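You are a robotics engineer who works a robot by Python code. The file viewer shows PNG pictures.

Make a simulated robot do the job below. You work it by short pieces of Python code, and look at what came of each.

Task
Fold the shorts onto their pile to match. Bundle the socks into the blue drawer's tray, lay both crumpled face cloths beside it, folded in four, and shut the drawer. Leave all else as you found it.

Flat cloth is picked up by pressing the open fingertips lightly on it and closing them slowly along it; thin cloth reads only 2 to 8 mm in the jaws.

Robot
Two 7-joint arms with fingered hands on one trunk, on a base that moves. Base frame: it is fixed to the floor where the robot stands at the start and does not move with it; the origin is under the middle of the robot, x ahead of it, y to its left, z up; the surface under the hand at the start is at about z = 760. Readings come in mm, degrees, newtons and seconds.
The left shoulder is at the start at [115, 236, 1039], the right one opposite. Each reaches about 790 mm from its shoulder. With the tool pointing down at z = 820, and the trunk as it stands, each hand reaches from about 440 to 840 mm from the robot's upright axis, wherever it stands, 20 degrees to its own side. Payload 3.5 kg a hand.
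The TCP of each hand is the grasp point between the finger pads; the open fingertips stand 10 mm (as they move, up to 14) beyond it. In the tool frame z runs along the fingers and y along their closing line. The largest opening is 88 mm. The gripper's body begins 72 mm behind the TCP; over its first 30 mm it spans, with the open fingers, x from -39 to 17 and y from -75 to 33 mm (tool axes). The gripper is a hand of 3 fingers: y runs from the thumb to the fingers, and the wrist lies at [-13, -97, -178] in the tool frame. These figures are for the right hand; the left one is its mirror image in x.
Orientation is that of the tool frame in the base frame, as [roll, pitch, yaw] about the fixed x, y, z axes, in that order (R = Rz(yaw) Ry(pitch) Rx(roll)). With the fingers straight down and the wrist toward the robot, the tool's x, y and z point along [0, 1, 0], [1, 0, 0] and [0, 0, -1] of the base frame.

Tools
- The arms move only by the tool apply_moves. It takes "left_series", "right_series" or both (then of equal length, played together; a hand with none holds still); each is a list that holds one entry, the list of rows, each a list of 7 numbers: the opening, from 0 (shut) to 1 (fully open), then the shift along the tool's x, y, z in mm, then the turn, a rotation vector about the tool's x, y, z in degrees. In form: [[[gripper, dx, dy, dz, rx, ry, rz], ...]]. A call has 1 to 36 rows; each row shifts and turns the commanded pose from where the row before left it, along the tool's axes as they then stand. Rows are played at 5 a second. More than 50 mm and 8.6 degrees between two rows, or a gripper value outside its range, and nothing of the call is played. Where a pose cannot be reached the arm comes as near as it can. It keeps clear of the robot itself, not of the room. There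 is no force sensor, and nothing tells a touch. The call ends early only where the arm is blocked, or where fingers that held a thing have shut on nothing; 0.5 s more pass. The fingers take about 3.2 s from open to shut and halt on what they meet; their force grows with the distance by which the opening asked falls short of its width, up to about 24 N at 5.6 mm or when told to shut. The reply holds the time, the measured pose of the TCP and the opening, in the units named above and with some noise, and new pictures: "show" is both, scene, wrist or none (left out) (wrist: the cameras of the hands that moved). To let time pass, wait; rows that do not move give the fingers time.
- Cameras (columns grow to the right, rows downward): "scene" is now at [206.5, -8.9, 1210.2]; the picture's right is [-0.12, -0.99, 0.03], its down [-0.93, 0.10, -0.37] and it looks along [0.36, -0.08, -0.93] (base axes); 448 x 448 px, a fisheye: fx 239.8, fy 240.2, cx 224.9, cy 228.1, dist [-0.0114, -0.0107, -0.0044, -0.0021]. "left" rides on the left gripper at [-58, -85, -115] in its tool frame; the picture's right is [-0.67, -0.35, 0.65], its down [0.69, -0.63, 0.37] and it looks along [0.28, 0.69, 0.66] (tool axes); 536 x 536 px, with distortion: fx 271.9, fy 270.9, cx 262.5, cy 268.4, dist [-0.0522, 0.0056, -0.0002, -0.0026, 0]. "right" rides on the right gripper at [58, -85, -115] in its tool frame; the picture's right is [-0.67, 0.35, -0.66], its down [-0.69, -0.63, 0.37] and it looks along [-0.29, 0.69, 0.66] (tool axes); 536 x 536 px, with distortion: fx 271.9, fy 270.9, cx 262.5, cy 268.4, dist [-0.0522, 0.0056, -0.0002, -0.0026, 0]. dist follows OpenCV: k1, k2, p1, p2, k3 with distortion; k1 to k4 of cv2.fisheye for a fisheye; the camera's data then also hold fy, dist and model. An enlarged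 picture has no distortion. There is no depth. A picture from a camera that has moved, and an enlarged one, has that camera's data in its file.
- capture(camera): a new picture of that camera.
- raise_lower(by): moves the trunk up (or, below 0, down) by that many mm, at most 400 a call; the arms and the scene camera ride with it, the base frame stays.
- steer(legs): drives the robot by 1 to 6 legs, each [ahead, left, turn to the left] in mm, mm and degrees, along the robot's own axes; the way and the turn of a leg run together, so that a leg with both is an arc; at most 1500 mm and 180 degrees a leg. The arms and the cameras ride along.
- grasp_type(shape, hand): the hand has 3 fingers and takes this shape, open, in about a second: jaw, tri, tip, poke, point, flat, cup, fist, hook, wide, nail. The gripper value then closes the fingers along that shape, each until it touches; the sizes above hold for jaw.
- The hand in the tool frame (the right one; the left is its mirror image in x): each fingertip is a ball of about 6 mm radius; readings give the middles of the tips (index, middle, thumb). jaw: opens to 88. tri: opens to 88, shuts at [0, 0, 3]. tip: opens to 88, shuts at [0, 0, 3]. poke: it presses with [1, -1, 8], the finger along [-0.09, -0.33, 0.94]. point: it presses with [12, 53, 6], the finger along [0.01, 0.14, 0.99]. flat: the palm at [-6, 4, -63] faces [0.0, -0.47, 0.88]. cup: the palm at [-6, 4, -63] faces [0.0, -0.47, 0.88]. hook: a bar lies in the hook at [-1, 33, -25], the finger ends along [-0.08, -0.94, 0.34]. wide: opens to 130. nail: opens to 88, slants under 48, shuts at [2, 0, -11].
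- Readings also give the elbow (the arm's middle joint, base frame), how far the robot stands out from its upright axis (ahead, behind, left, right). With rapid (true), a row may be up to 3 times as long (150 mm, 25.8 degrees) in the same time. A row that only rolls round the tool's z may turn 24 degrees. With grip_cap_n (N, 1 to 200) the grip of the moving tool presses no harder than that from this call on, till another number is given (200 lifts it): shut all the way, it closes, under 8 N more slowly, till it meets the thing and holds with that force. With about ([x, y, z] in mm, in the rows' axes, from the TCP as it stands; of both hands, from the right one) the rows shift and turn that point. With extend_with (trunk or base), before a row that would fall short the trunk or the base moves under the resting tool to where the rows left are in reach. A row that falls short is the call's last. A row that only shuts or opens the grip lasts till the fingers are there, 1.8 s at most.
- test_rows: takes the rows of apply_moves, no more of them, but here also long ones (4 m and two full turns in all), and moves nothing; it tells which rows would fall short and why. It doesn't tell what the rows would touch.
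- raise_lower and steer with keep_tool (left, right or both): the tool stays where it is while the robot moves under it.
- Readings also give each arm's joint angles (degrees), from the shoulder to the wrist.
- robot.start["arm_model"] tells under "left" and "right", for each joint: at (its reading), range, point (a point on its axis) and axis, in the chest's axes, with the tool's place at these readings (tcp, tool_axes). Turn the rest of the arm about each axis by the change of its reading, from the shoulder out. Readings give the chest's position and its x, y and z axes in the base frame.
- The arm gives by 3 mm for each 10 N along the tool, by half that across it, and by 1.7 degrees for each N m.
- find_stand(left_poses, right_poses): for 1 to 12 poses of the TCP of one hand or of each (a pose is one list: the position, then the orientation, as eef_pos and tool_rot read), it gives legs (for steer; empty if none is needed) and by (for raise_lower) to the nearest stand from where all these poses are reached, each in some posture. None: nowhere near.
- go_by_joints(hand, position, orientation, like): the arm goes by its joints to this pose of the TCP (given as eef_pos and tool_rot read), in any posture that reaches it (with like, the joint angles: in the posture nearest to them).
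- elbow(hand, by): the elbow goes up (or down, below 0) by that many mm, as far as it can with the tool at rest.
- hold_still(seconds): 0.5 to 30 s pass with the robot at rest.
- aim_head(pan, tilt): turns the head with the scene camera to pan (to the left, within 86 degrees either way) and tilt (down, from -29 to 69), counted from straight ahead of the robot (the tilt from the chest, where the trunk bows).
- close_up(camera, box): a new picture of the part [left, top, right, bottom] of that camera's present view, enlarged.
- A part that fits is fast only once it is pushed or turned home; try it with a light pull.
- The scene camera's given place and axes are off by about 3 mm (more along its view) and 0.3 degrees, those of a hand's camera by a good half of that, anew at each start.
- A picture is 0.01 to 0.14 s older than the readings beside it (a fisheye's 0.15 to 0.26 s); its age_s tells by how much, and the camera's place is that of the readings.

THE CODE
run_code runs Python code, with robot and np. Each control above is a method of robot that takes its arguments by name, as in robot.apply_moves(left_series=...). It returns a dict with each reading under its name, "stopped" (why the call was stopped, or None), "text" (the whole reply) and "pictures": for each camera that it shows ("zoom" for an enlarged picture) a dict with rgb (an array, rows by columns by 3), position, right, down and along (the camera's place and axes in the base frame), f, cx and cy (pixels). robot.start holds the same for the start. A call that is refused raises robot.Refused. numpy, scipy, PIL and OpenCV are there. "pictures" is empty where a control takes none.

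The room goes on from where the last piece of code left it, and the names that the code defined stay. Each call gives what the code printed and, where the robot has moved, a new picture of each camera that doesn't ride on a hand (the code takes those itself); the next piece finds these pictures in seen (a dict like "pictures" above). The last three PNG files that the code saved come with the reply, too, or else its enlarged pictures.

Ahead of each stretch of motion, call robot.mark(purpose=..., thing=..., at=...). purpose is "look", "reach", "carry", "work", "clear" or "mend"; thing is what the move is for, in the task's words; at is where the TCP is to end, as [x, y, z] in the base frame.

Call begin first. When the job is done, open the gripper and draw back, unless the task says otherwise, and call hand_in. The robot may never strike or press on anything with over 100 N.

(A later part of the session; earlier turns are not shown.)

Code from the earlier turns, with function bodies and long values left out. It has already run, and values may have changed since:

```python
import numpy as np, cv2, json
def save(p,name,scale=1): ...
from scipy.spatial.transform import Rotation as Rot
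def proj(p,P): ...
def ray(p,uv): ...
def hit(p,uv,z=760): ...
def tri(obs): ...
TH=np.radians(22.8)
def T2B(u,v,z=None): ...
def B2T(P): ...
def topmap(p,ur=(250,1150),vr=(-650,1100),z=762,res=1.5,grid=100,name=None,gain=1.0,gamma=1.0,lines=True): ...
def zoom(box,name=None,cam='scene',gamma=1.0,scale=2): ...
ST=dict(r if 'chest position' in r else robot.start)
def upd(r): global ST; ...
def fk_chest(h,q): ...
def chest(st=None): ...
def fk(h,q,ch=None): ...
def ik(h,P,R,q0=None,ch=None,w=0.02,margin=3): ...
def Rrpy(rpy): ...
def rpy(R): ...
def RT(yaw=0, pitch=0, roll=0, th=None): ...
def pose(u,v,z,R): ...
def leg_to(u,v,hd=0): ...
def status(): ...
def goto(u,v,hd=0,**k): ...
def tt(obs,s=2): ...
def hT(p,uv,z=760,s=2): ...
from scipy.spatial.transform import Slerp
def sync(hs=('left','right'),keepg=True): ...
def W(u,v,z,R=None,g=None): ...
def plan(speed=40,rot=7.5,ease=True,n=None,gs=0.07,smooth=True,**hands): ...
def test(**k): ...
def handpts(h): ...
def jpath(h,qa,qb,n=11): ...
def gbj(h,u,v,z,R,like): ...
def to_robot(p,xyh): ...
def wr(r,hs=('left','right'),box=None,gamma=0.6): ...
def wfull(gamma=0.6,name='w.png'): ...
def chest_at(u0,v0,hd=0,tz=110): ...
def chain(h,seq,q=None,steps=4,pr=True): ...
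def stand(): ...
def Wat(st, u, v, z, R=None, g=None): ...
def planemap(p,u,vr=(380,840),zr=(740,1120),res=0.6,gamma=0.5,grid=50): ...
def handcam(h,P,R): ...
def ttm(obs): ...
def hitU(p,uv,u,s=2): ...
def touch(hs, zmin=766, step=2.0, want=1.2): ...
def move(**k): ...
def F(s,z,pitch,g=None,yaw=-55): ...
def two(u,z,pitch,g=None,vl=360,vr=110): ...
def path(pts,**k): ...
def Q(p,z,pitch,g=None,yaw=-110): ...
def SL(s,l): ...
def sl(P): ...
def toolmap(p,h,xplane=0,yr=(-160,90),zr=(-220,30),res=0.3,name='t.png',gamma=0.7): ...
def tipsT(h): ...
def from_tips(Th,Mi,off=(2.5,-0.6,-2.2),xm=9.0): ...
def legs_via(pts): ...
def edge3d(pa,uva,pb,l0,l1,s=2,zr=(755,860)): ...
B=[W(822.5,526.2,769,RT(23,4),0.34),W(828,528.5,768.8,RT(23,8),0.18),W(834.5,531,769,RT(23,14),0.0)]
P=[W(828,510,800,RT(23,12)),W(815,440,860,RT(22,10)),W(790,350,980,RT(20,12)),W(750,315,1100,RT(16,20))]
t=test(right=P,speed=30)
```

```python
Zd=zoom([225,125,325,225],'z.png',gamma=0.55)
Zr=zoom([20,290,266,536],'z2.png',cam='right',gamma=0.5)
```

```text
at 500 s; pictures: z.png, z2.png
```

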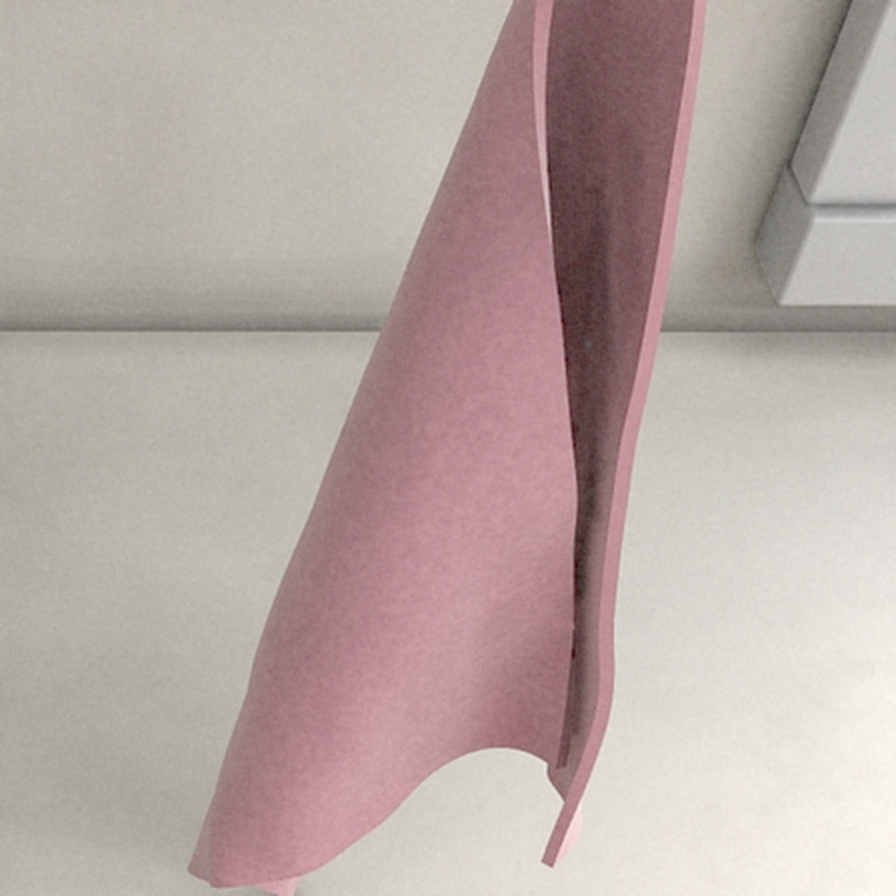

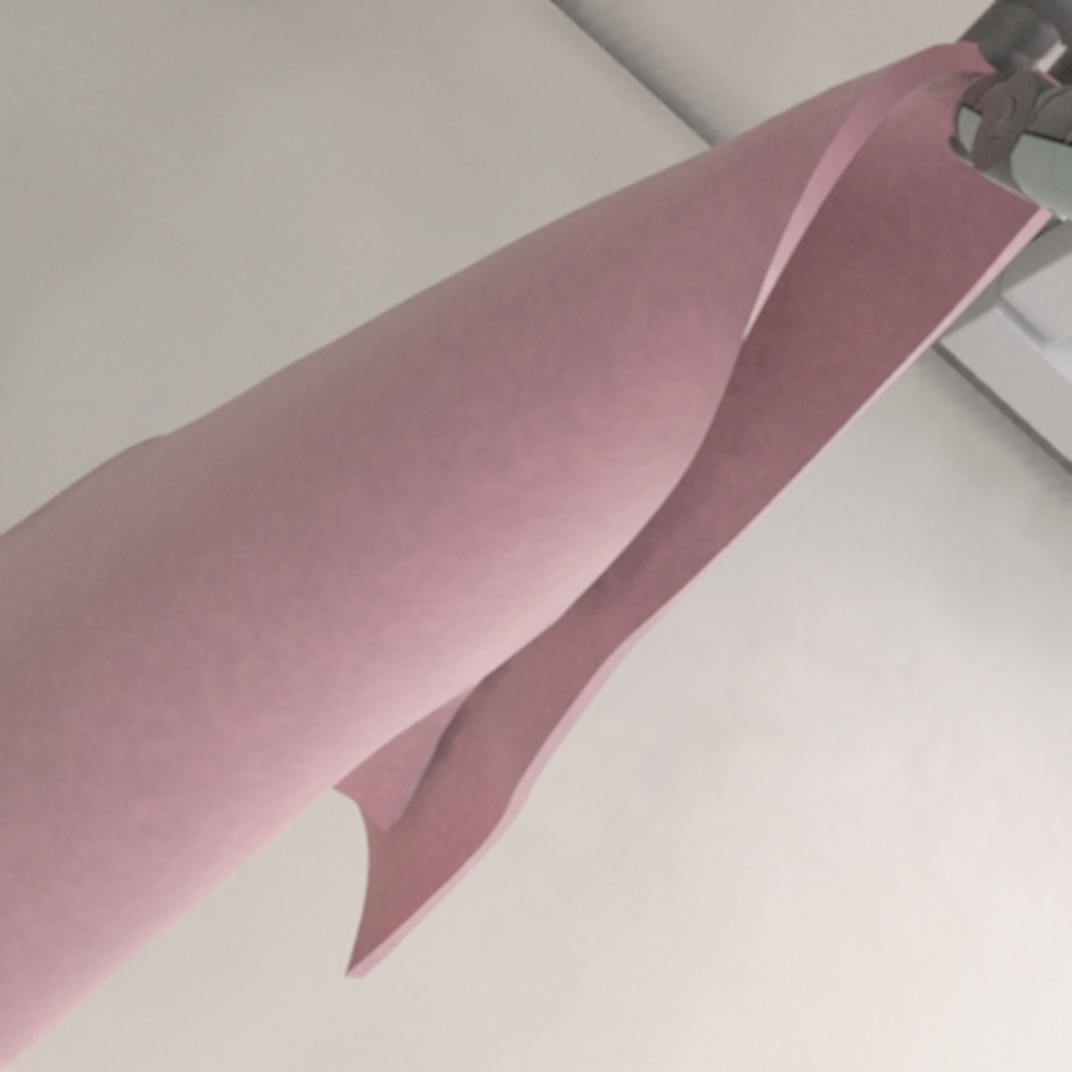

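```python
print('clock',ST['clock'])
Zd=zoom([225,125,325,225],'z.png',gamma=0.55)
Zr=zoom([20,290,266,536],'z2.png',cam='right',gamma=0.5)
print('corner3',ttm([(Zd,(548,865),2),(Zr,(355,975),2)]))
print('corner2',ttm([(Zd,(562,766),2),(Zr,(385,830),2)]))
for uv in [(430,905),(500,830),(560,730),(630,645)]: print('edge',edge3d(Zr,uv,Zd,(575,805),(607,690),zr=(800,1150)),edge3d(Zr,uv,Zd,(607,690),(610,560),zr=(800,1150)))
def RH(az,el,roll=0):
    # tool z toward azimuth az (table frame), el below the horizontal; y to the left when roll=0
    a,e=np.radians([az+np.degrees(TH),el]); z=np.array([np.cos(a)*np.cos(e),np.sin(a)*np.cos(e),-np.sin(e)]); y=np.array([-np.sin(a),np.cos(a),0]); x=np.cross(y,z)
    return np.stack([x,y,z],1)@Rot.from_euler('z',roll,degrees=True).as_matrix()
stn=(110.6,235.8,0,135)
for v,az,el in [(230,-20,20),(280,-20,20),(230,-35,20),(280,-35,35)]:
    print(v,az,el)
    chain('left',[(788,347,991,RT(-21,-8),stn),(580,v+40,930,RH(az,el),stn),(660,v,905,RH(az,el),stn),(690,360,1100,RT(0,20),stn)],steps=6)
chain('right',[(688,87,1176,RT(4,20),stn),(660,250,1176,RT(-10,20),stn),(690,110,1110,RT(80,40),stn),(520,110,880,RT(80,40),stn),(690,110,790,RT(80,35),stn)],steps=6)
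```

```text
clock 495.5
corner3 (array([690.7,  -3.2, 798.3]), [23.5, 23.5])
corner2 (array([713.8,   7. , 825.7]), [10.4, 10.4])
edge (np.float64(0.1), array([ 634.,   56., 1044.])) (np.float64(38.6), array([ 600.,   97., 1150.]))
edge (np.float64(0.0), array([ 646.,   51., 1043.])) (np.float64(43.2), array([ 605.,   94., 1150.]))
edge (np.float64(0.0), array([ 674.,   38., 1014.])) (np.float64(38.7), array([ 613.,   94., 1150.]))
edge (np.float64(0.0), array([ 701.,   26., 1000.])) (np.float64(41.2), array([ 622.,   91., 1150.]))
230 -20 20
l (788, 347, 991) (110.6, 235.8, 0, 135) e 0 [ 81.  26. -47.  46.  85. -83.  33.] elb [ 467.  505. 1151.] wr [ 726.  384. 1181.]
l (580, 270, 930) (110.6, 235.8, 0, 135) e 0 [ 15.   1. -46. 109. -30. -97. 169.] elb [221. 455. 888.] wr [386. 238. 979.]
l (660, 230, 905) (110.6, 235.8, 0, 135) e 0 [ 25. -10. -36.  84. -39. -83. 169.] elb [263. 397. 911.] wr [466. 198. 954.]
l (690, 360, 1100) (110.6, 235.8, 0, 135) e 0 [  55.   20.  -16.  109.   49. -121.   74.] elb [ 414.  524. 1023.] wr [ 538.  373. 1234.]
280 -20 20
l (788, 347, 991) (110.6, 235.8, 0, 135) e 0 [ 81.  26. -47.  46.  85. -83.  33.] elb [ 467.  505. 1151.] wr [ 726.  384. 1181.]
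l (580, 320, 930) (110.6, 235.8, 0, 135) e 0 [ 12.   8. -42. 116. -27. -94. 166.] elb [208. 493. 885.] wr [386. 288. 979.]
l (660, 280, 905) (110.6, 235.8, 0, 135) e 0 [ 24.   0. -37.  93. -31. -85. 169.] elb [267. 448. 902.] wr [466. 248. 954.]
l (690, 360, 1100) (110.6, 235.8, 0, 135) e 0 [  58.   29.  -23.  109.   55. -118.   82.] elb [ 420.  560. 1050.] wr [ 538.  373. 1234.]
230 -35 20
l (788, 347, 991) (110.6, 235.8, 0, 135) e 0 [ 81.  26. -47.  46.  85. -83.  33.] elb [ 467.  505. 1151.] wr [ 726.  384. 1181.]
l (580, 270, 930) (110.6, 235.8, 0, 135) e 0 [ 12.   8. -43. 116. -25. -79. 154.] elb [209. 497. 886.] wr [384. 289. 979.]
l (660, 230, 905) (110.6, 235.8, 0, 135) e 0 [ 25.   3. -40.  93. -26. -72. 160.] elb [276. 460. 905.] wr [464. 249. 954.]
l (690, 360, 1100) (110.6, 235.8, 0, 135) e 0 [  59.   31.  -26.  109.   57. -117.   84.] elb [ 422.  569. 1059.] wr [ 538.  373. 1234.]
280 -35 35
l (788, 347, 991) (110.6, 235.8, 0, 135) e 0 [ 81.  26. -47.  46.  85. -83.  33.] elb [ 467.  505. 1151.] wr [ 726.  384. 1181.]
l (580, 320, 930) (110.6, 235.8, 0, 135) e 0 [  20.   18.  -41.  124.    4. -102.  152.] elb [252. 545. 904.] wr [ 399.  328. 1022.]
l (660, 280, 905) (110.6, 235.8, 0, 135) e 0 [ 32.  14. -42. 102.   2. -92. 155.] elb [313. 512. 926.] wr [479. 288. 997.]
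l (690, 360, 1100) (110.6, 235.8, 0, 135) e 0 [  63.   38.  -33.  109.   60. -112.   90.] elb [ 425.  594. 1090.] wr [ 538.  373. 1234.]
r (688, 87, 1176) (110.6, 235.8, 0, 135) e 0 [ 86.  61. -54. 109.  78. -93.  91.] elb [ 409. -181. 1232.] wr [ 537.   64. 1310.]
r (660, 250, 1176) (110.6, 235.8, 0, 135) e 0 [ 105.   31.  -68.   95.   88. -123.  131.] elb [ 464.  -18. 1273.] wr [ 508.  264. 1310.]
r (690, 110, 1110) (110.6, 235.8, 0, 135) e 0 [ 60.  44. -23.  72. 144. -79. -37.] elb [ 409. -156. 1093.] wr [ 670.  -78. 1184.]
r (520, 110, 880) (110.6, 235.8, 0, 135) e 0 [ 15.  41. -20. 100. 131. -66. -58.] elb [ 234. -188.  955.] wr [500. -78. 954.]
r (690, 110, 790) (110.6, 235.8, 0, 135) e 4 [ 58.  18. -26.  11. 146. -90. -88.] elb [ 423.  -36. 1033.] wr [666. -70. 883.]
at 503 s; pictures: z.png, z2.png
```

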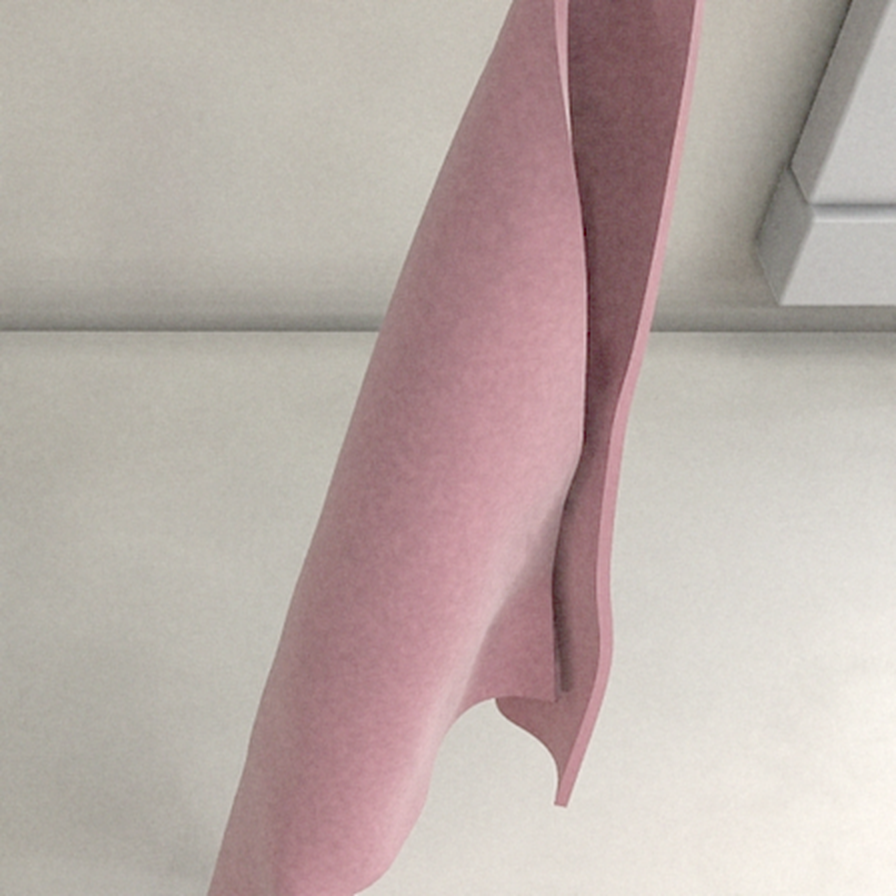

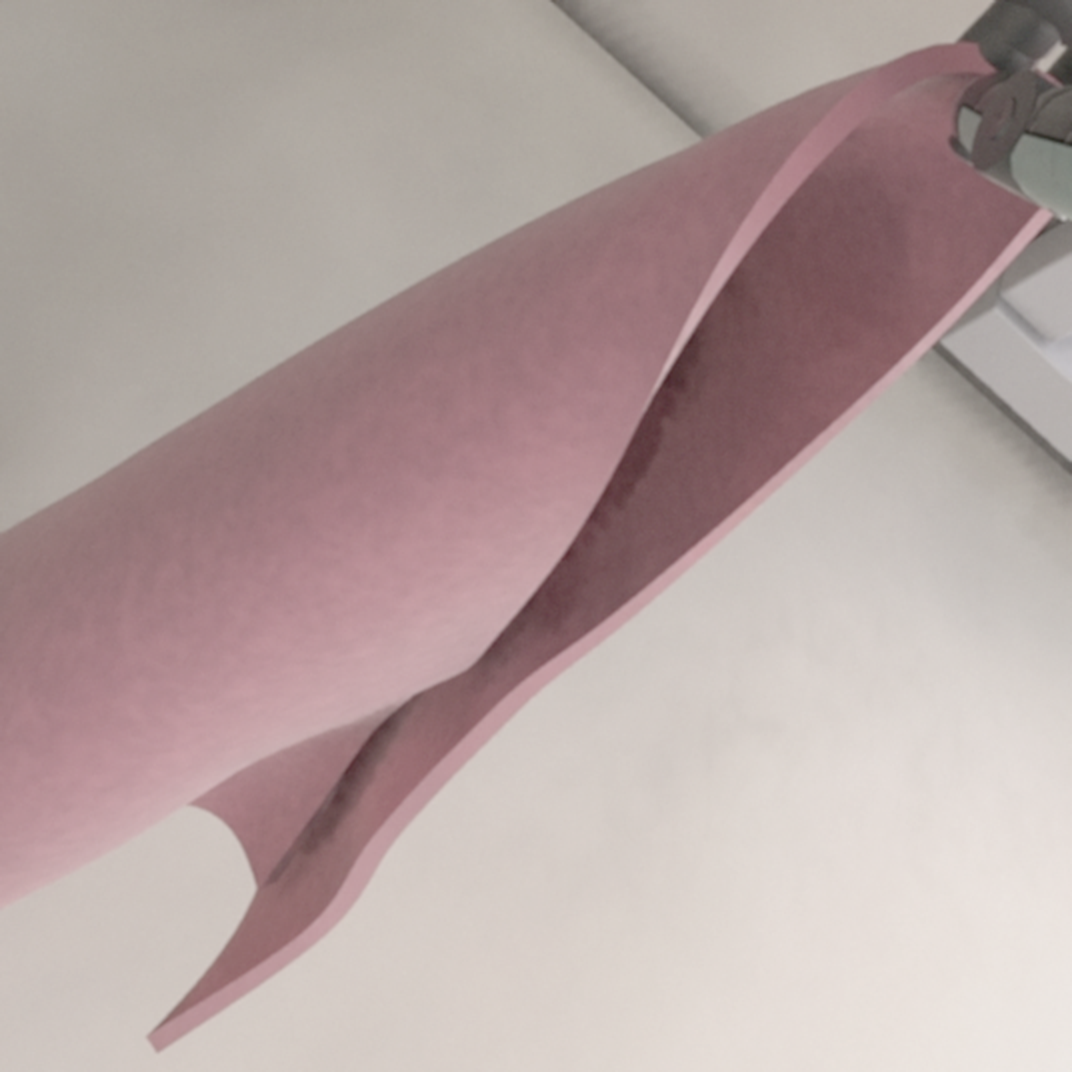

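```python
robot.mark(purpose='reach',thing='pink face cloth',at=list(T2B(660,195,865)))
PL=[W(700,390,985,RT(0,10),0.5),W(610,370,960,RH(-40,45,45),0.55),W(560,300,935,RH(-35,32,20),0.6)]
PR=[W(686,130,1176,RT(2,20)),W(682,190,1172,RT(-2,20)),W(680,210,1138,RT(-4,20))]
t=test(left=PL,right=PR,speed=20); print(t['text'][:300])
if 'every row' in t['text']:
    r=move(left=PL,right=PR,speed=16,rot=6)
    status()
```

```text
17 rows: every row is in reach
left fingertips at the last pose, as now bent (base frame): [[413.0, 515.0, 945.0], [408.0, 521.0, 934.0], [391.0, 470.0, 926.0]]
right fingertips at the last pose, as now bent (base frame): [[551.0, 464.0, 1138.0], [555.0, 452.0, 1138.0], [543.0, 457.0, 1137.0]]
every row is in reach
left fingertips at the last pose, as now bent (base frame): [[413.0, 515.0, 945.0], [408.0, 521.0, 934.0], [391.0, 470.0, 926.0]]
right fingertips at the last pose, as now bent (base frame): [[551.0, 464.0, 1138.0], [555.0, 452.0, 1138.0], [543.0, 457.0, 1137.0]]
left at [559.6 301.6 934.8] err [-0.4  1.6 -0.2] 0.3 gap 52.1 tips [[-5.3, 31.5, 3.4], [8.9, 32.3, 3.1], [-0.3, -33.5, 2.8]] elbow [213.6 554.6 892. ] t 508.9
right at [ 680.2  210.9 1138.2] err [0.2 0.9 0.2] 0.4 gap 5.0 tips [[6.2, 6.0, 3.4], [-10.1, 6.1, 1.9], [0.6, -1.8, -0.1]] elbow [ 464.4  -69.4 1233. ] t 508.9
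t 508.9 stop None base uv [110.8 236.1] hd -0.1 chest z 1182.4 [-258.0, 196.0]
  left [559.6 301.6 934.8] [151.3, 53.1, 133.1] gap 52.1 q [12.5, 19.1, -44.8, 126.5, -18.5, -82.3, 134.2]
  right [ 680.2  210.9 1138.2] [160.2, 0.2, 109.1] gap 5.0 q [95.6, 39.3, -64.8, 102.2, 77.4, -112.3, 118.7]
at 509 s; pictures: scene
```

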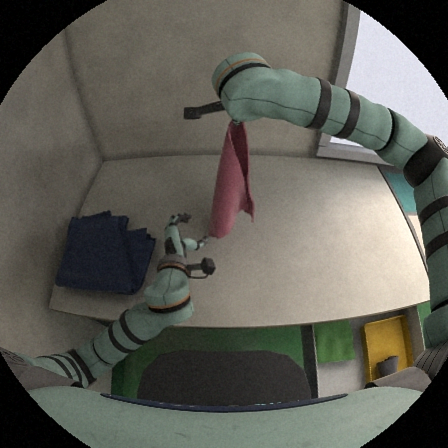

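```python
d=wfull(0.6)
Zd=zoom([185,145,285,245],'z.png',gamma=0.55)
```

```text
at 509 s; pictures: w.png, z.png
```

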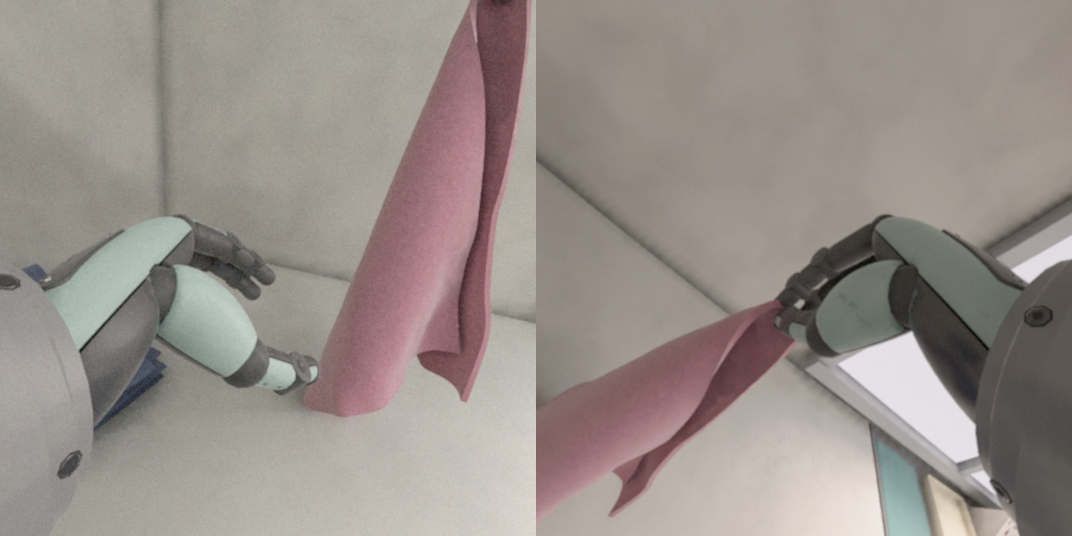

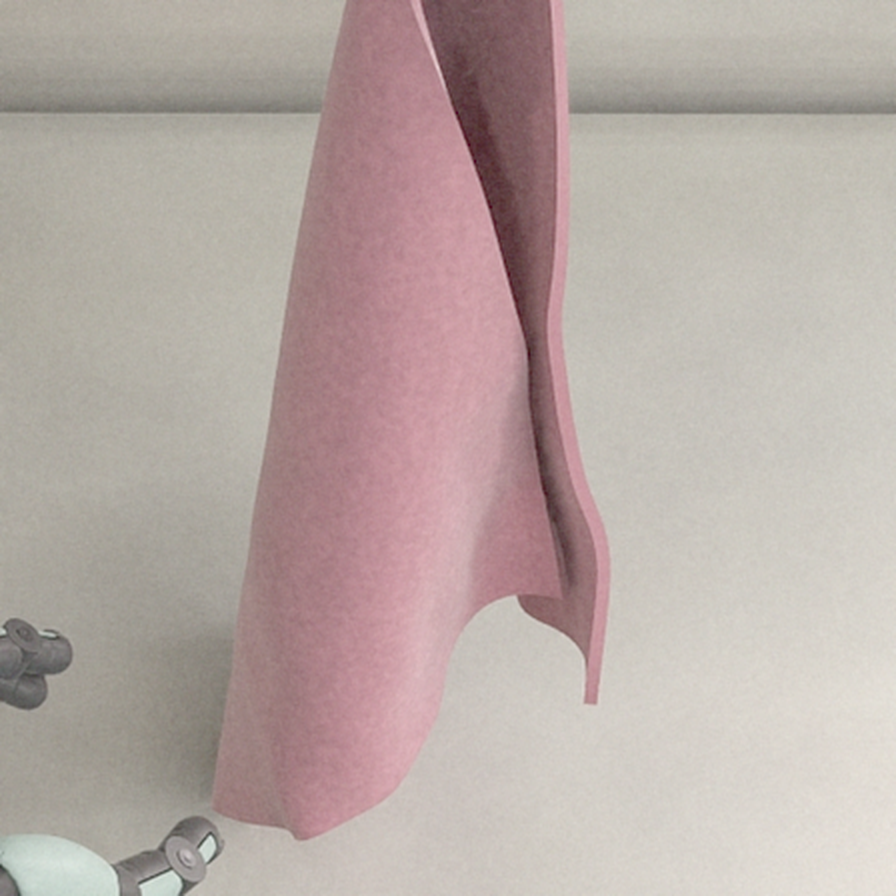

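```python
Zl=zoom([376,270,516,410],'z3.png',cam='left',gamma=0.55)
Zr=zoom([60,400,190,530],'z2.png',cam='right',gamma=0.55)
Zd=zoom([225,185,270,230],'z.png',gamma=0.55)
```

```text
at 509 s; pictures: z3.png, z2.png, z.png
```

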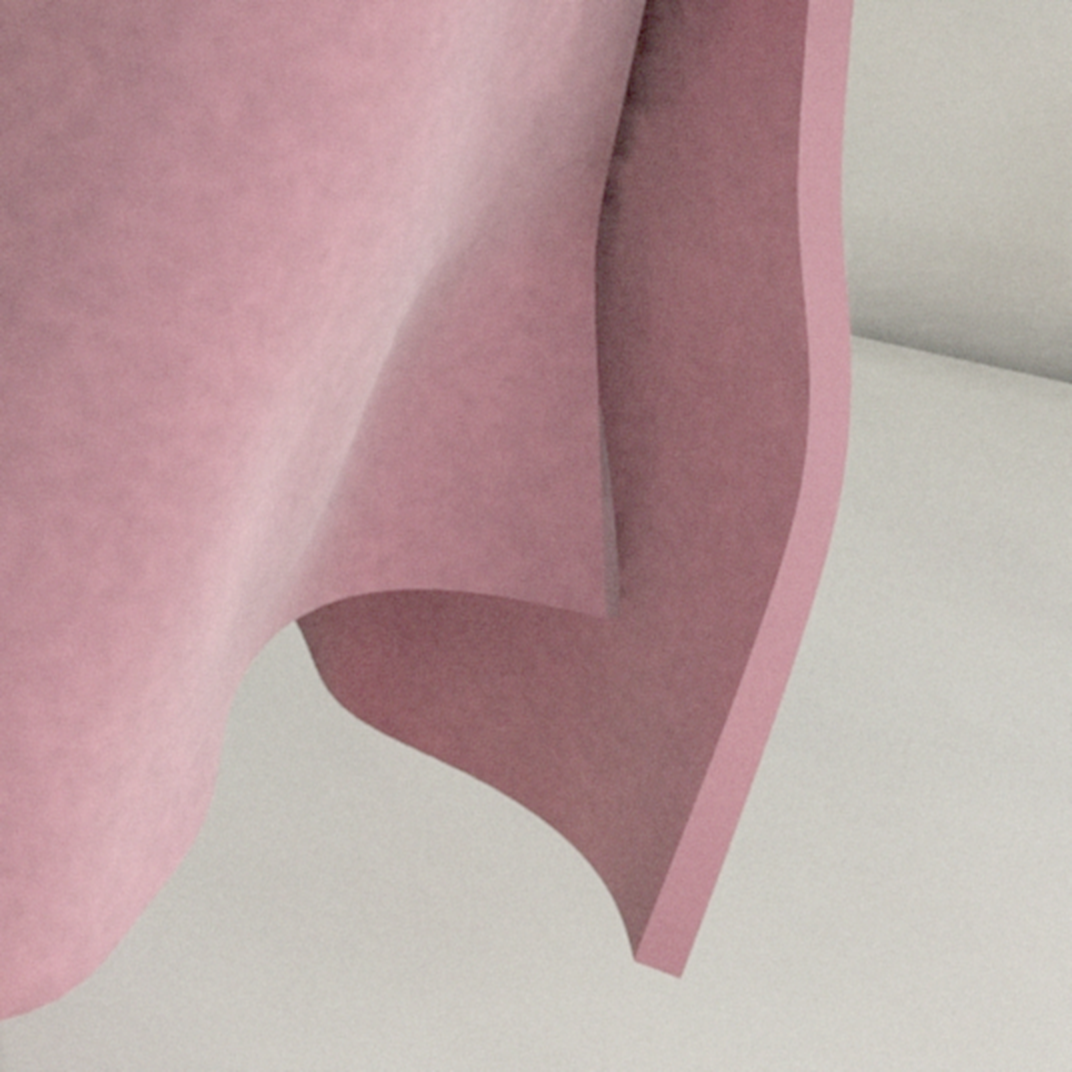

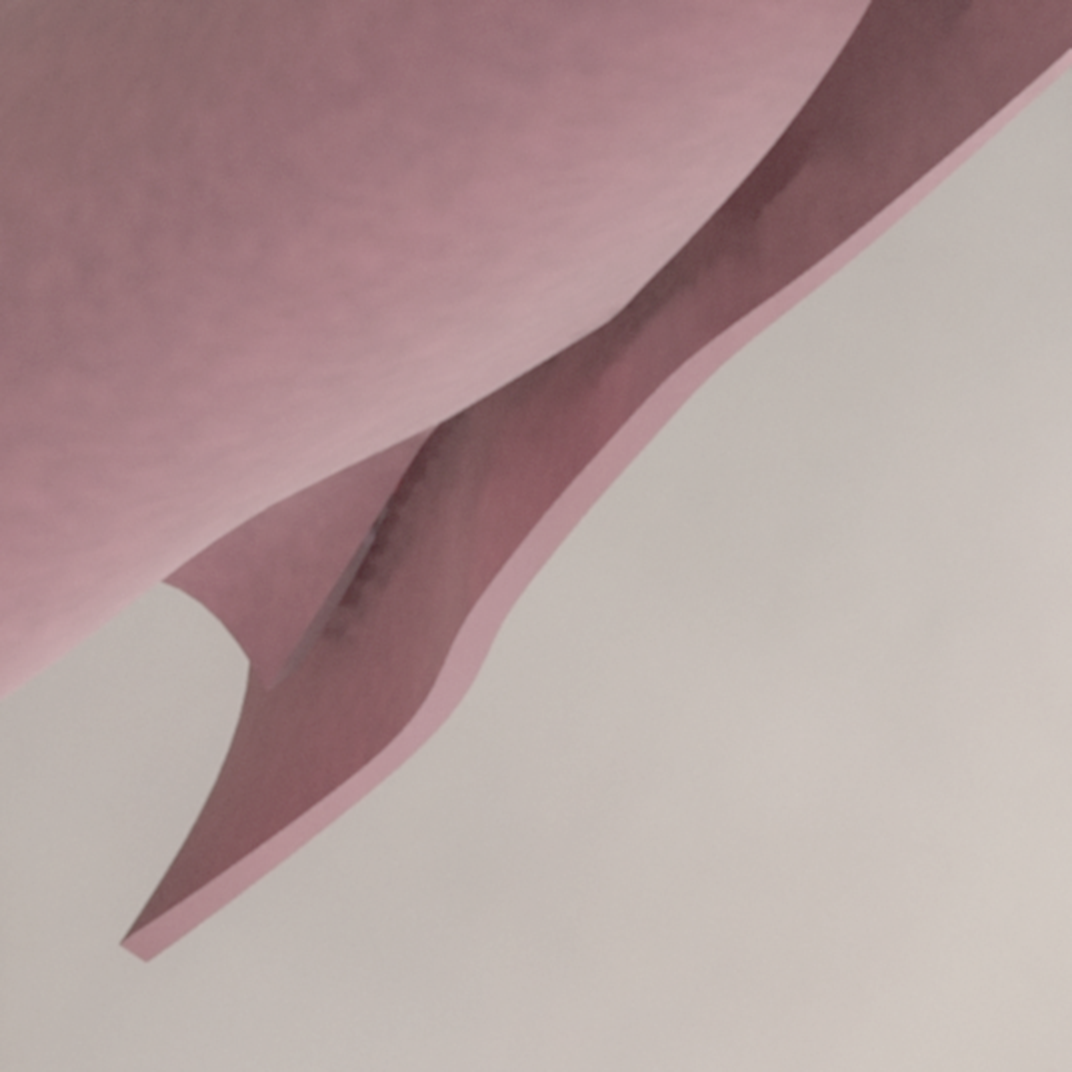

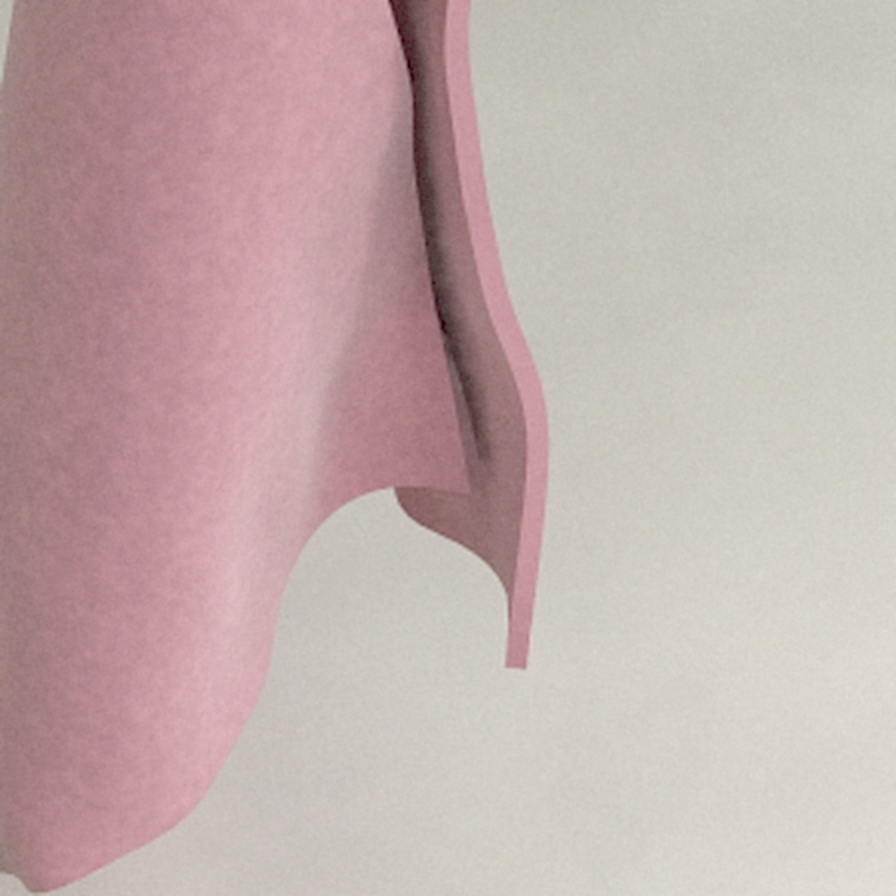

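```python
print('corner3',ttm([(Zl,(658,968),2),(Zr,(133,953),2),(Zd,(516,668),2)]))
print('corner2',ttm([(Zl,(610,612),2),(Zr,(270,690),2),(Zd,(472,490),2)]))
def curve3d(pa,uva,pb,poly,s=2,zr=(780,1100)):
    poly=np.array(poly,float); best=None
    for z in np.arange(zr[0],zr[1],0.25):
        X=hit(pa,((uva[0]+.5)/s-.5,(uva[1]+.5)/s-.5),z); q=(proj(pb,np.array(X))+.5)*s-.5
        a=poly[:-1]; b=poly[1:]; t_=np.clip(((q-a)*(b-a)).sum(1)/((b-a)**2).sum(1),0,1); d_=np.linalg.norm(a+t_[:,None]*(b-a)-q,axis=1).min()
        if best is None or d_<best[0]: best=(round(d_,1),B2T(X).round(0))
    return best
eR=[(133,953),(280,845),(410,745),(450,690),(490,605),(570,510),(700,365),(850,255)]
for uv in [(700,860),(745,740),(790,600),(822,480),(828,350),(820,180)]: print('edge',curve3d(Zl,uv,Zr,eR,zr=(830,960)))
bR=[(120,943),(175,855),(220,770),(245,700),(250,660)]
for uv in [(620,910),(590,865),(540,818),(470,772)]: print('bottom',curve3d(Zl,uv,Zr,bR,zr=(830,900)))
fR=[(270,690),(250,660),(205,605),(162,582)]
for uv in [(520,596),(420,590),(340,598)]: print('front flap bottom',curve3d(Zl,uv,Zr,fR,zr=(830,930)))
```

```text
corner3 (array([640.1, 157.9, 854.6]), [1.6, 2.9, 4.2])
corner2 (array([657.4, 168.6, 887.9]), [1.2, 2.8, 3.6])
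edge (np.float64(0.3), array([641., 159., 872.]))
edge (np.float64(0.1), array([644., 159., 886.]))
edge (np.float64(0.5), array([645., 160., 903.]))
edge (np.float64(0.0), array([705., 132., 889.]))
edge (np.float64(0.0), array([686., 147., 916.]))
edge (np.float64(0.7), array([631., 180., 954.]))
bottom (np.float64(0.1), array([659., 154., 848.]))
bottom (np.float64(0.2), array([667., 155., 847.]))
bottom (np.float64(12.5), array([673., 159., 848.]))
bottom (np.float64(68.9), array([674., 168., 851.]))
front flap bottom (np.float64(1.9), array([665., 175., 884.]))
front flap bottom (np.float64(8.3), array([667., 184., 880.]))
front flap bottom (np.float64(73.0), array([671., 190., 873.]))
at 509 s; pictures: none, as the robot has not moved
```

```python
for az,el,ro in [(-18,15,20),(-22,20,20),(-25,20,25)]:
    R_=RH(az,el,ro); zt=B2T(R_[:,2]); Pg=np.array([654,156.5,867.])
    P=[W(*(Pg-75*zt+[0,25,10]),R_,0.4),W(*(Pg-40*zt),R_,0.3),W(*Pg,R_,0.3)]
    t=test(left=P,speed=20); print(az,el,ro,t['text'][:200])
    chain('left',[(560,301,935,RH(-35,32,20),stn),(*(Pg-40*zt).round(0),R_,stn),(*Pg,R_,stn)])
```

```text
12 rows: left hand would fall short: row 7, 8, 9, 10, 11, 12 (row 7: the arm would meet the robot's body; short by 8.0 mm and 1.0 degrees; another posture of the arm reaches the last pose; with extend_with the robot looks for a place from which the rows are in reach)
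left fingertips at the last pose, as now bent (base frame): [[546.0, 428.0, 881.0], [542.0, 432.0, 869.0], [544.0, 368.0, 855.0]]
-18 15 20 left hand would fall short: row 7, 8, 9, 10, 11, 12 (row 7: the arm would meet the robot's body; short by 8.0 mm and 1.0 degrees; another posture of the arm reaches the last pose; with extend_with the
l (560, 301, 935) (110.6, 235.8, 0, 135) e 0 [ 13.  19. -45. 125. -18. -82. 134.] elb [213. 553. 896.] wr [367. 330. 991.]
l (np.float64(617.0), np.float64(168.0), np.float64(877.0)) (110.6, 235.8, 0, 135) e 12 [ 15. -20. -36.  72. -77. -69. 169.] elb [211. 353. 912.] wr [415. 151. 892.]
l (np.float64(654.0), np.float64(156.5), np.float64(867.0)) (110.6, 235.8, 0, 135) e 22 [ 24. -20. -33.  65. -73. -68. 169.] elb [247. 349. 923.] wr [450. 148. 892.]
12 rows: left hand would fall short: row 10, 11, 12 (row 10: the arm would meet the robot's body; short by 13.0 mm and 0.0 degrees; another posture of the arm reaches the last pose; with extend_with the robot looks for a place from which the rows are in reach)
left fingertips at the last pose, as now bent (base frame): [[549.0, 427.0, 881.0], [545.0, 432.0, 868.0], [541.0, 368.0, 855.0]]
-22 20 20 left hand would fall short: row 10, 11, 12 (row 10: the arm would meet the robot's body; short by 13.0 mm and 0.0 degrees; another posture of the arm reaches the last pose; with extend_with the robot 
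l (560, 301, 935) (110.6, 235.8, 0, 135) e 0 [ 13.  19. -45. 125. -18. -82. 134.] elb [213. 553. 896.] wr [367. 330. 991.]
l (np.float64(619.0), np.float64(171.0), np.float64(881.0)) (110.6, 235.8, 0, 135) e 0 [ 23. -10. -47.  76. -54. -81. 169.] elb [250. 393. 907.] wr [417. 159. 900.]
l (np.float64(654.0), np.float64(156.5), np.float64(867.0)) (110.6, 235.8, 0, 135) e 2 [ 25. -20. -33.  63. -72. -67. 169.] elb [251. 349. 925.] wr [452. 146. 888.]
12 rows: every row is in reach
left fingertips at the last pose, as now bent (base frame): [[552.0, 425.0, 883.0], [547.0, 431.0, 871.0], [538.0, 369.0, 853.0]]
-25 20 25 every row is in reach
left fingertips at the last pose, as now bent (base frame): [[552.0, 425.0, 883.0], [547.0, 431.0, 871.0], [538.0, 369.0, 853.0]]
l (560, 301, 935) (110.6, 235.8, 0, 135) e 0 [ 13.  19. -45. 125. -18. -82. 134.] elb [213. 553. 896.] wr [367. 330. 991.]
l (np.float64(620.0), np.float64(172.0), np.float64(881.0)) (110.6, 235.8, 0, 135) e 0 [ 27.  -4. -53.  78. -49. -81. 168.] elb [270. 422. 908.] wr [417. 175. 893.]
l (np.float64(654.0), np.float64(156.5), np.float64(867.0)) (110.6, 235.8, 0, 135) e 0 [ 27. -13. -41.  64. -65. -69. 169.] elb [269. 378. 919.] wr [451. 160. 879.]
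at 509 s; pictures: scene
```

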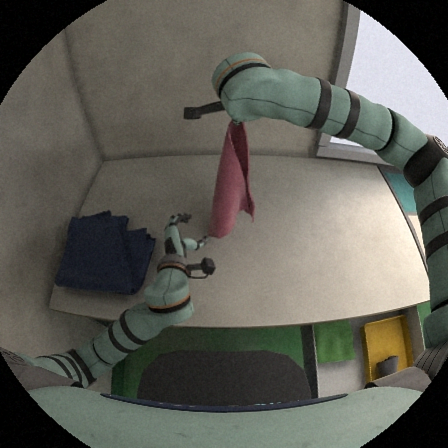

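```python
Rg=RH(-26,23,27); zt=B2T(Rg[:,2]); Pg=np.array([653,155.5,864.])
P=[W(*(Pg-80*zt+[0,22,10]),Rg,0.38),W(*(Pg-42*zt+[0,-6,-4]),Rg,0.3)]
t=test(left=P+[W(*Pg,Rg,0.3)],speed=20); print(t['text'][:100])
if 'every row' in t['text']:
    r=move(left=P,speed=18,rot=6)
    print(tipsT('left'))
    Zl=zoom([200,220,440,460],'z3.png',cam='left',gamma=0.55)
    Zd=zoom([215,180,275,240],'z.png',gamma=0.55)
```

```text
12 rows: every row is in reach
left fingertips at the last pose, as now bent (base frame): [[552.0, 423.0, 880.0], [548.0, 430.0, 869.0], [536.0, 368.0, 849.0]]
every row is in reach
left fingertips at the last pose, as now bent (base frame): [[552.0, 423.0, 88
left at [618.1 167.3 876.1] err [-0.1  0.9 -0.3] 0.1 gap 26.1 tips [[-5.2, 18.5, 3.0], [9.5, 18.8, 3.2], [-0.3, -19.2, 2.3]] elbow [282.6 432.3 907. ] t 512.0
[[631.4 176.6 886.9]
 [630.1 184.9 874.9]
 [609.5 152.4 867.5]]
at 513 s; pictures: scene, z3.png, z.png
```

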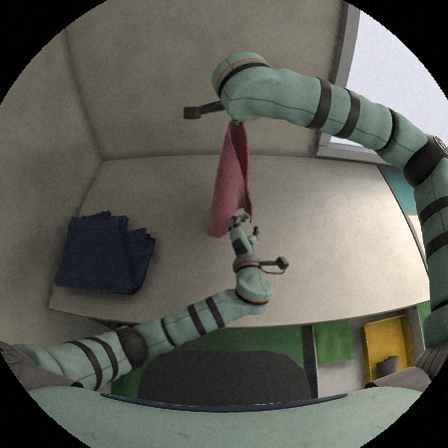

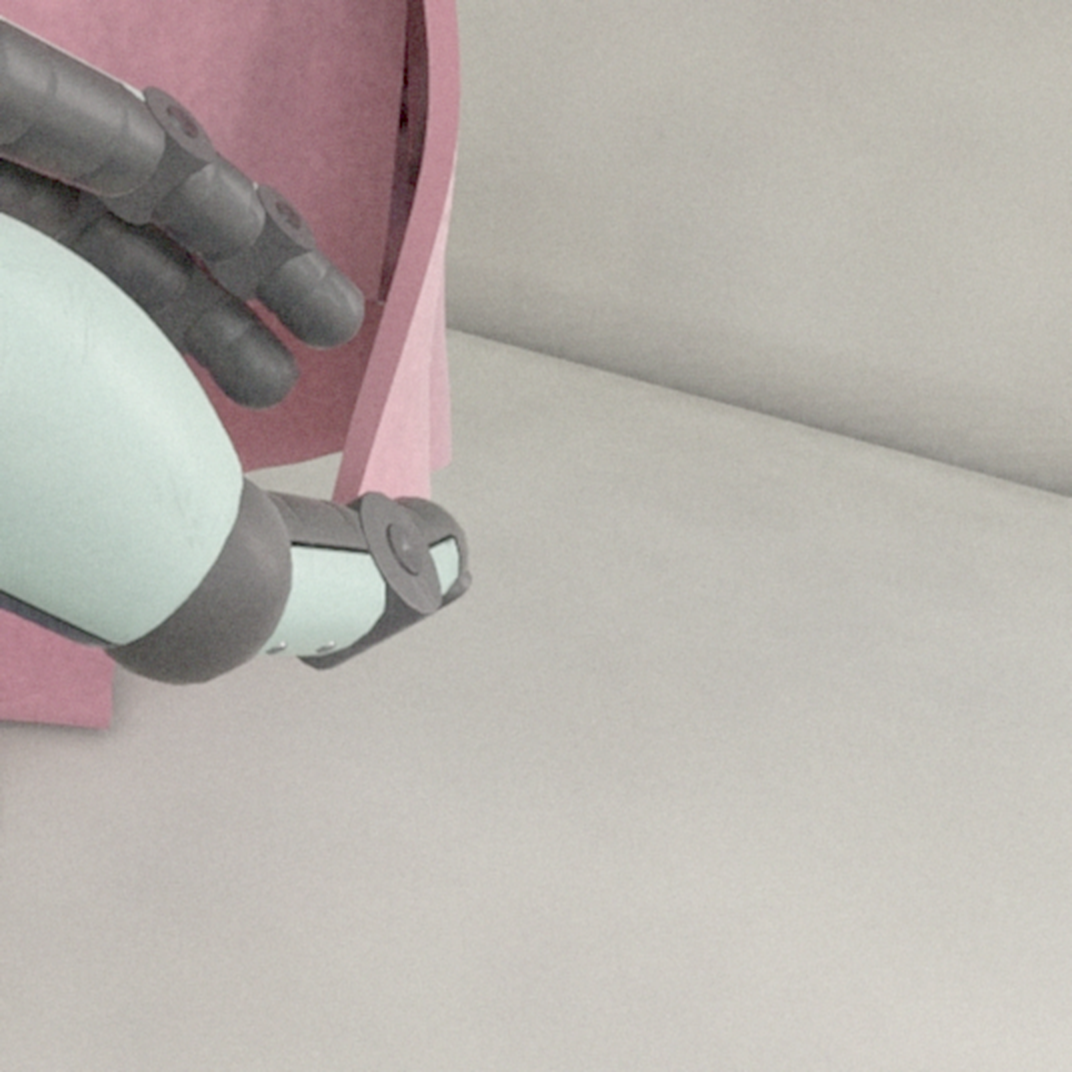

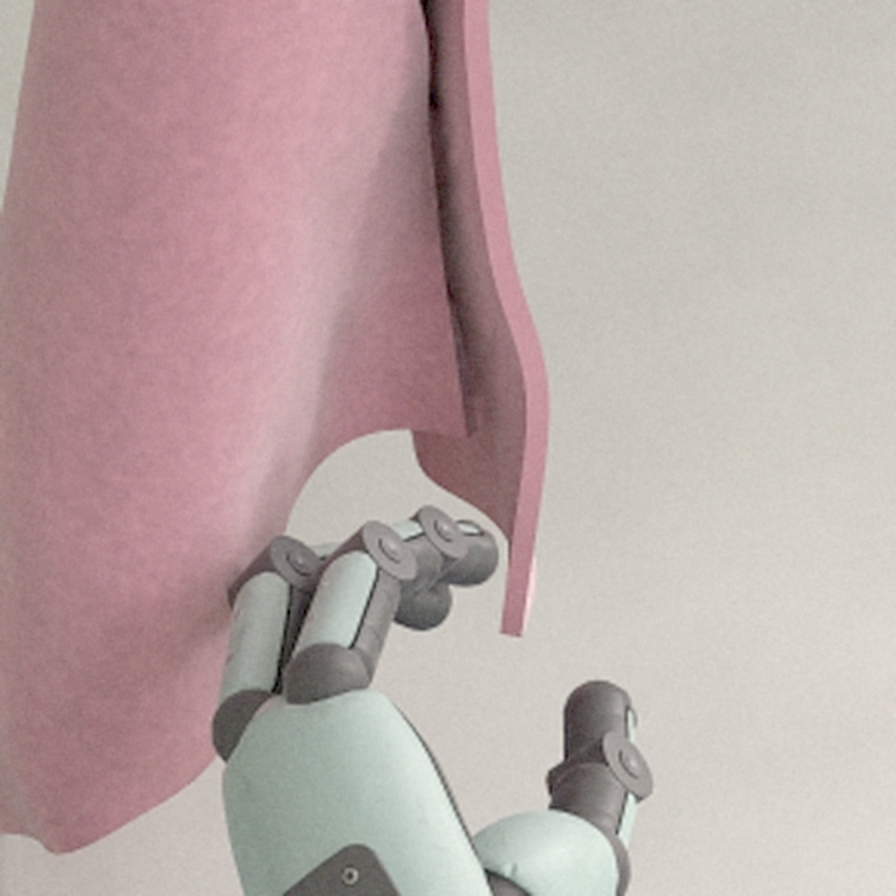

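```python
r=move(left=[W(653.5,156,864,Rg,0.28)],speed=9)
r=move(left=[W(654,155.5,864,Rg,0.0)],gs=0.06,extra=2,ease=False,cap=14)
print(tipsT('left'))
Zl=zoom([200,220,440,460],'z3.png',cam='left',gamma=0.55)
Zd=zoom([215,180,275,240],'z.png',gamma=0.55)
```

```text
left at [653.6 156.3 863.4] err [ 0.1  0.3 -0.6] 0.1 gap 25.7 tips [[-5.2, 18.5, 3.0], [9.5, 18.8, 3.2], [-0.4, -19.0, 2.9]] elbow [318.9 418.1 929. ] t 515.2
left at [653.7 156.2 864.1] err [-0.3  0.7  0.1] 0.1 gap 8.2 tips [[-6.2, 7.2, 2.6], [9.6, 7.9, 2.3], [-1.9, -3.8, 0.0]] elbow [318.9 418.1 929. ] t 517.3
[[660.5 156.9 871.2]
 [658.9 166.3 858.6]
 [651.8 152.4 864.1]]
at 517 s; pictures: scene, z3.png, z.png
```

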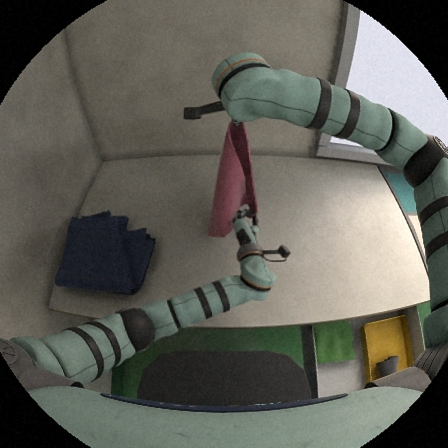

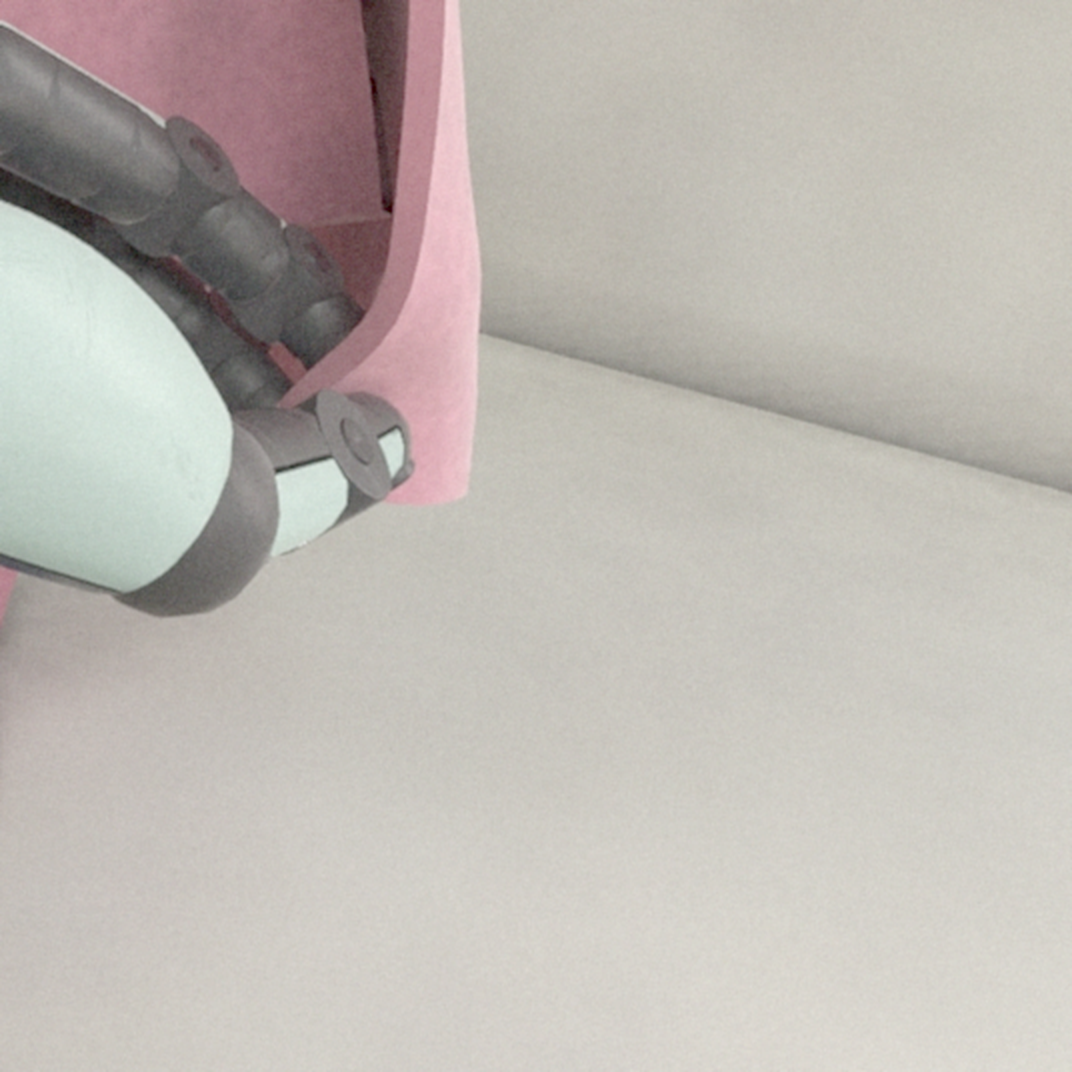

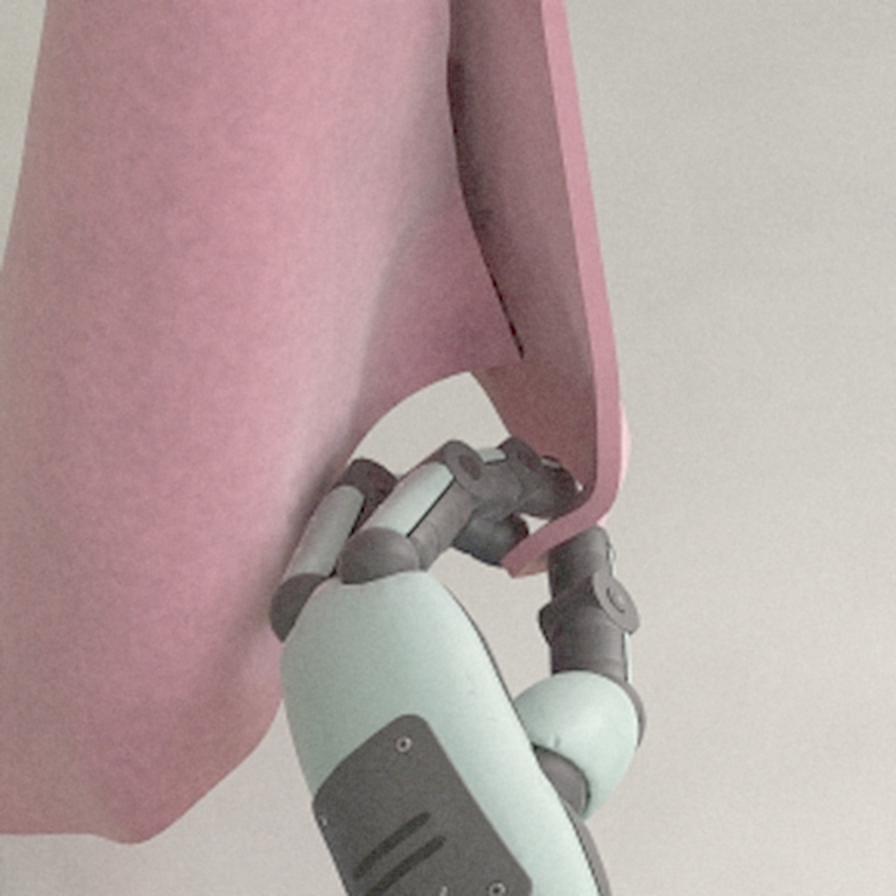

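```python
def slerpR(Ra,Rb,t): return Slerp([0,1],Rot.from_matrix([Ra,Rb]))(t).as_matrix()
RL=RT(0,20)
PL=[W(615,195,892,slerpR(Rg,RL,0.2)),W(605,295,965,slerpR(Rg,RL,0.55)),W(650,355,1050,slerpR(Rg,RL,0.85)),W(690,363,1110,RL)]
PR=[W(690,180,1135,RT(-12,16)),W(698,130,1122,RT(-25,10)),W(695,108,1113,RT(-35,4)),W(690,104,1110,RT(-40,0))]
pl=plan(left=PL,right=PR,speed=20,rot=6); dd=np.linalg.norm(pl['left'][2]-pl['right'][2],axis=1); print(dd.round(0))
t=test(left=PL,right=PR,speed=20); print(t['text'][:300])
```

```text
[277. 270. 262. 255. 249. 245. 243. 243. 244. 246. 246. 247. 249. 252.
 255. 258. 260. 260. 260. 259. 259.]
21 rows: every row is in reach
left fingertips at the last pose, as now bent (base frame): [[505.0, 601.0, 1109.0], [499.0, 615.0, 1110.0], [492.0, 600.0, 1107.0]]
right fingertips at the last pose, as now bent (base frame): [[603.0, 368.0, 1107.0], [598.0, 353.0, 1108.0], [594.0, 366.0, 1110.0]]
every row is in reach
left fingertips at the last pose, as now bent (base frame): [[505.0, 601.0, 1109.0], [499.0, 615.0, 1110.0], [492.0, 600.0, 1107.0]]
right fingertips at the last pose, as now bent (base frame): [[603.0, 368.0, 1107.0], [598.0, 353.0, 1108.0], [594.0, 366.0, 1110.0]]
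at 517 s; pictures: scene
```

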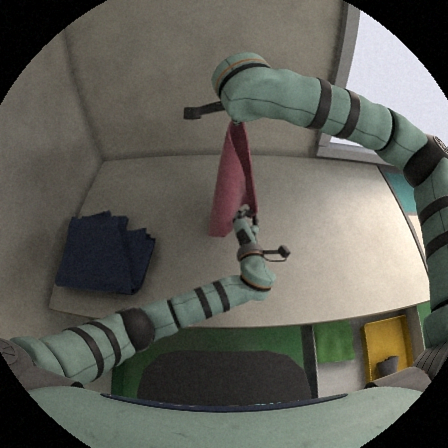

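```python
robot.mark(purpose='work',thing='pink face cloth',at=list(T2B(690,363,1110)))
r=move(left=PL,right=PR,speed=20,rot=6)
d=wfull(0.6)
Zd=zoom([120,80,330,290],'z.png',gamma=0.55)
```

```text
left at [ 690.4  365.  1108.9] err [ 0.4  2.  -1.1] 0.5 gap 5.9 tips [[-6.2, 7.2, 2.6], [9.3, 7.1, 1.8], [-2.4, -4.0, 0.2]] elbow [ 428.4  572.7 1061. ] t 522.1
right at [ 690.5  105.  1109.8] err [ 0.5  1.  -0.2] 0.3 gap 5.0 tips [[6.4, 5.9, 1.9], [-10.1, 6.1, 1.9], [0.6, -1.8, -0.1]] elbow [ 455.7  -87.4 1260. ] t 522.1
at 523 s; pictures: scene, w.png, z.png
```

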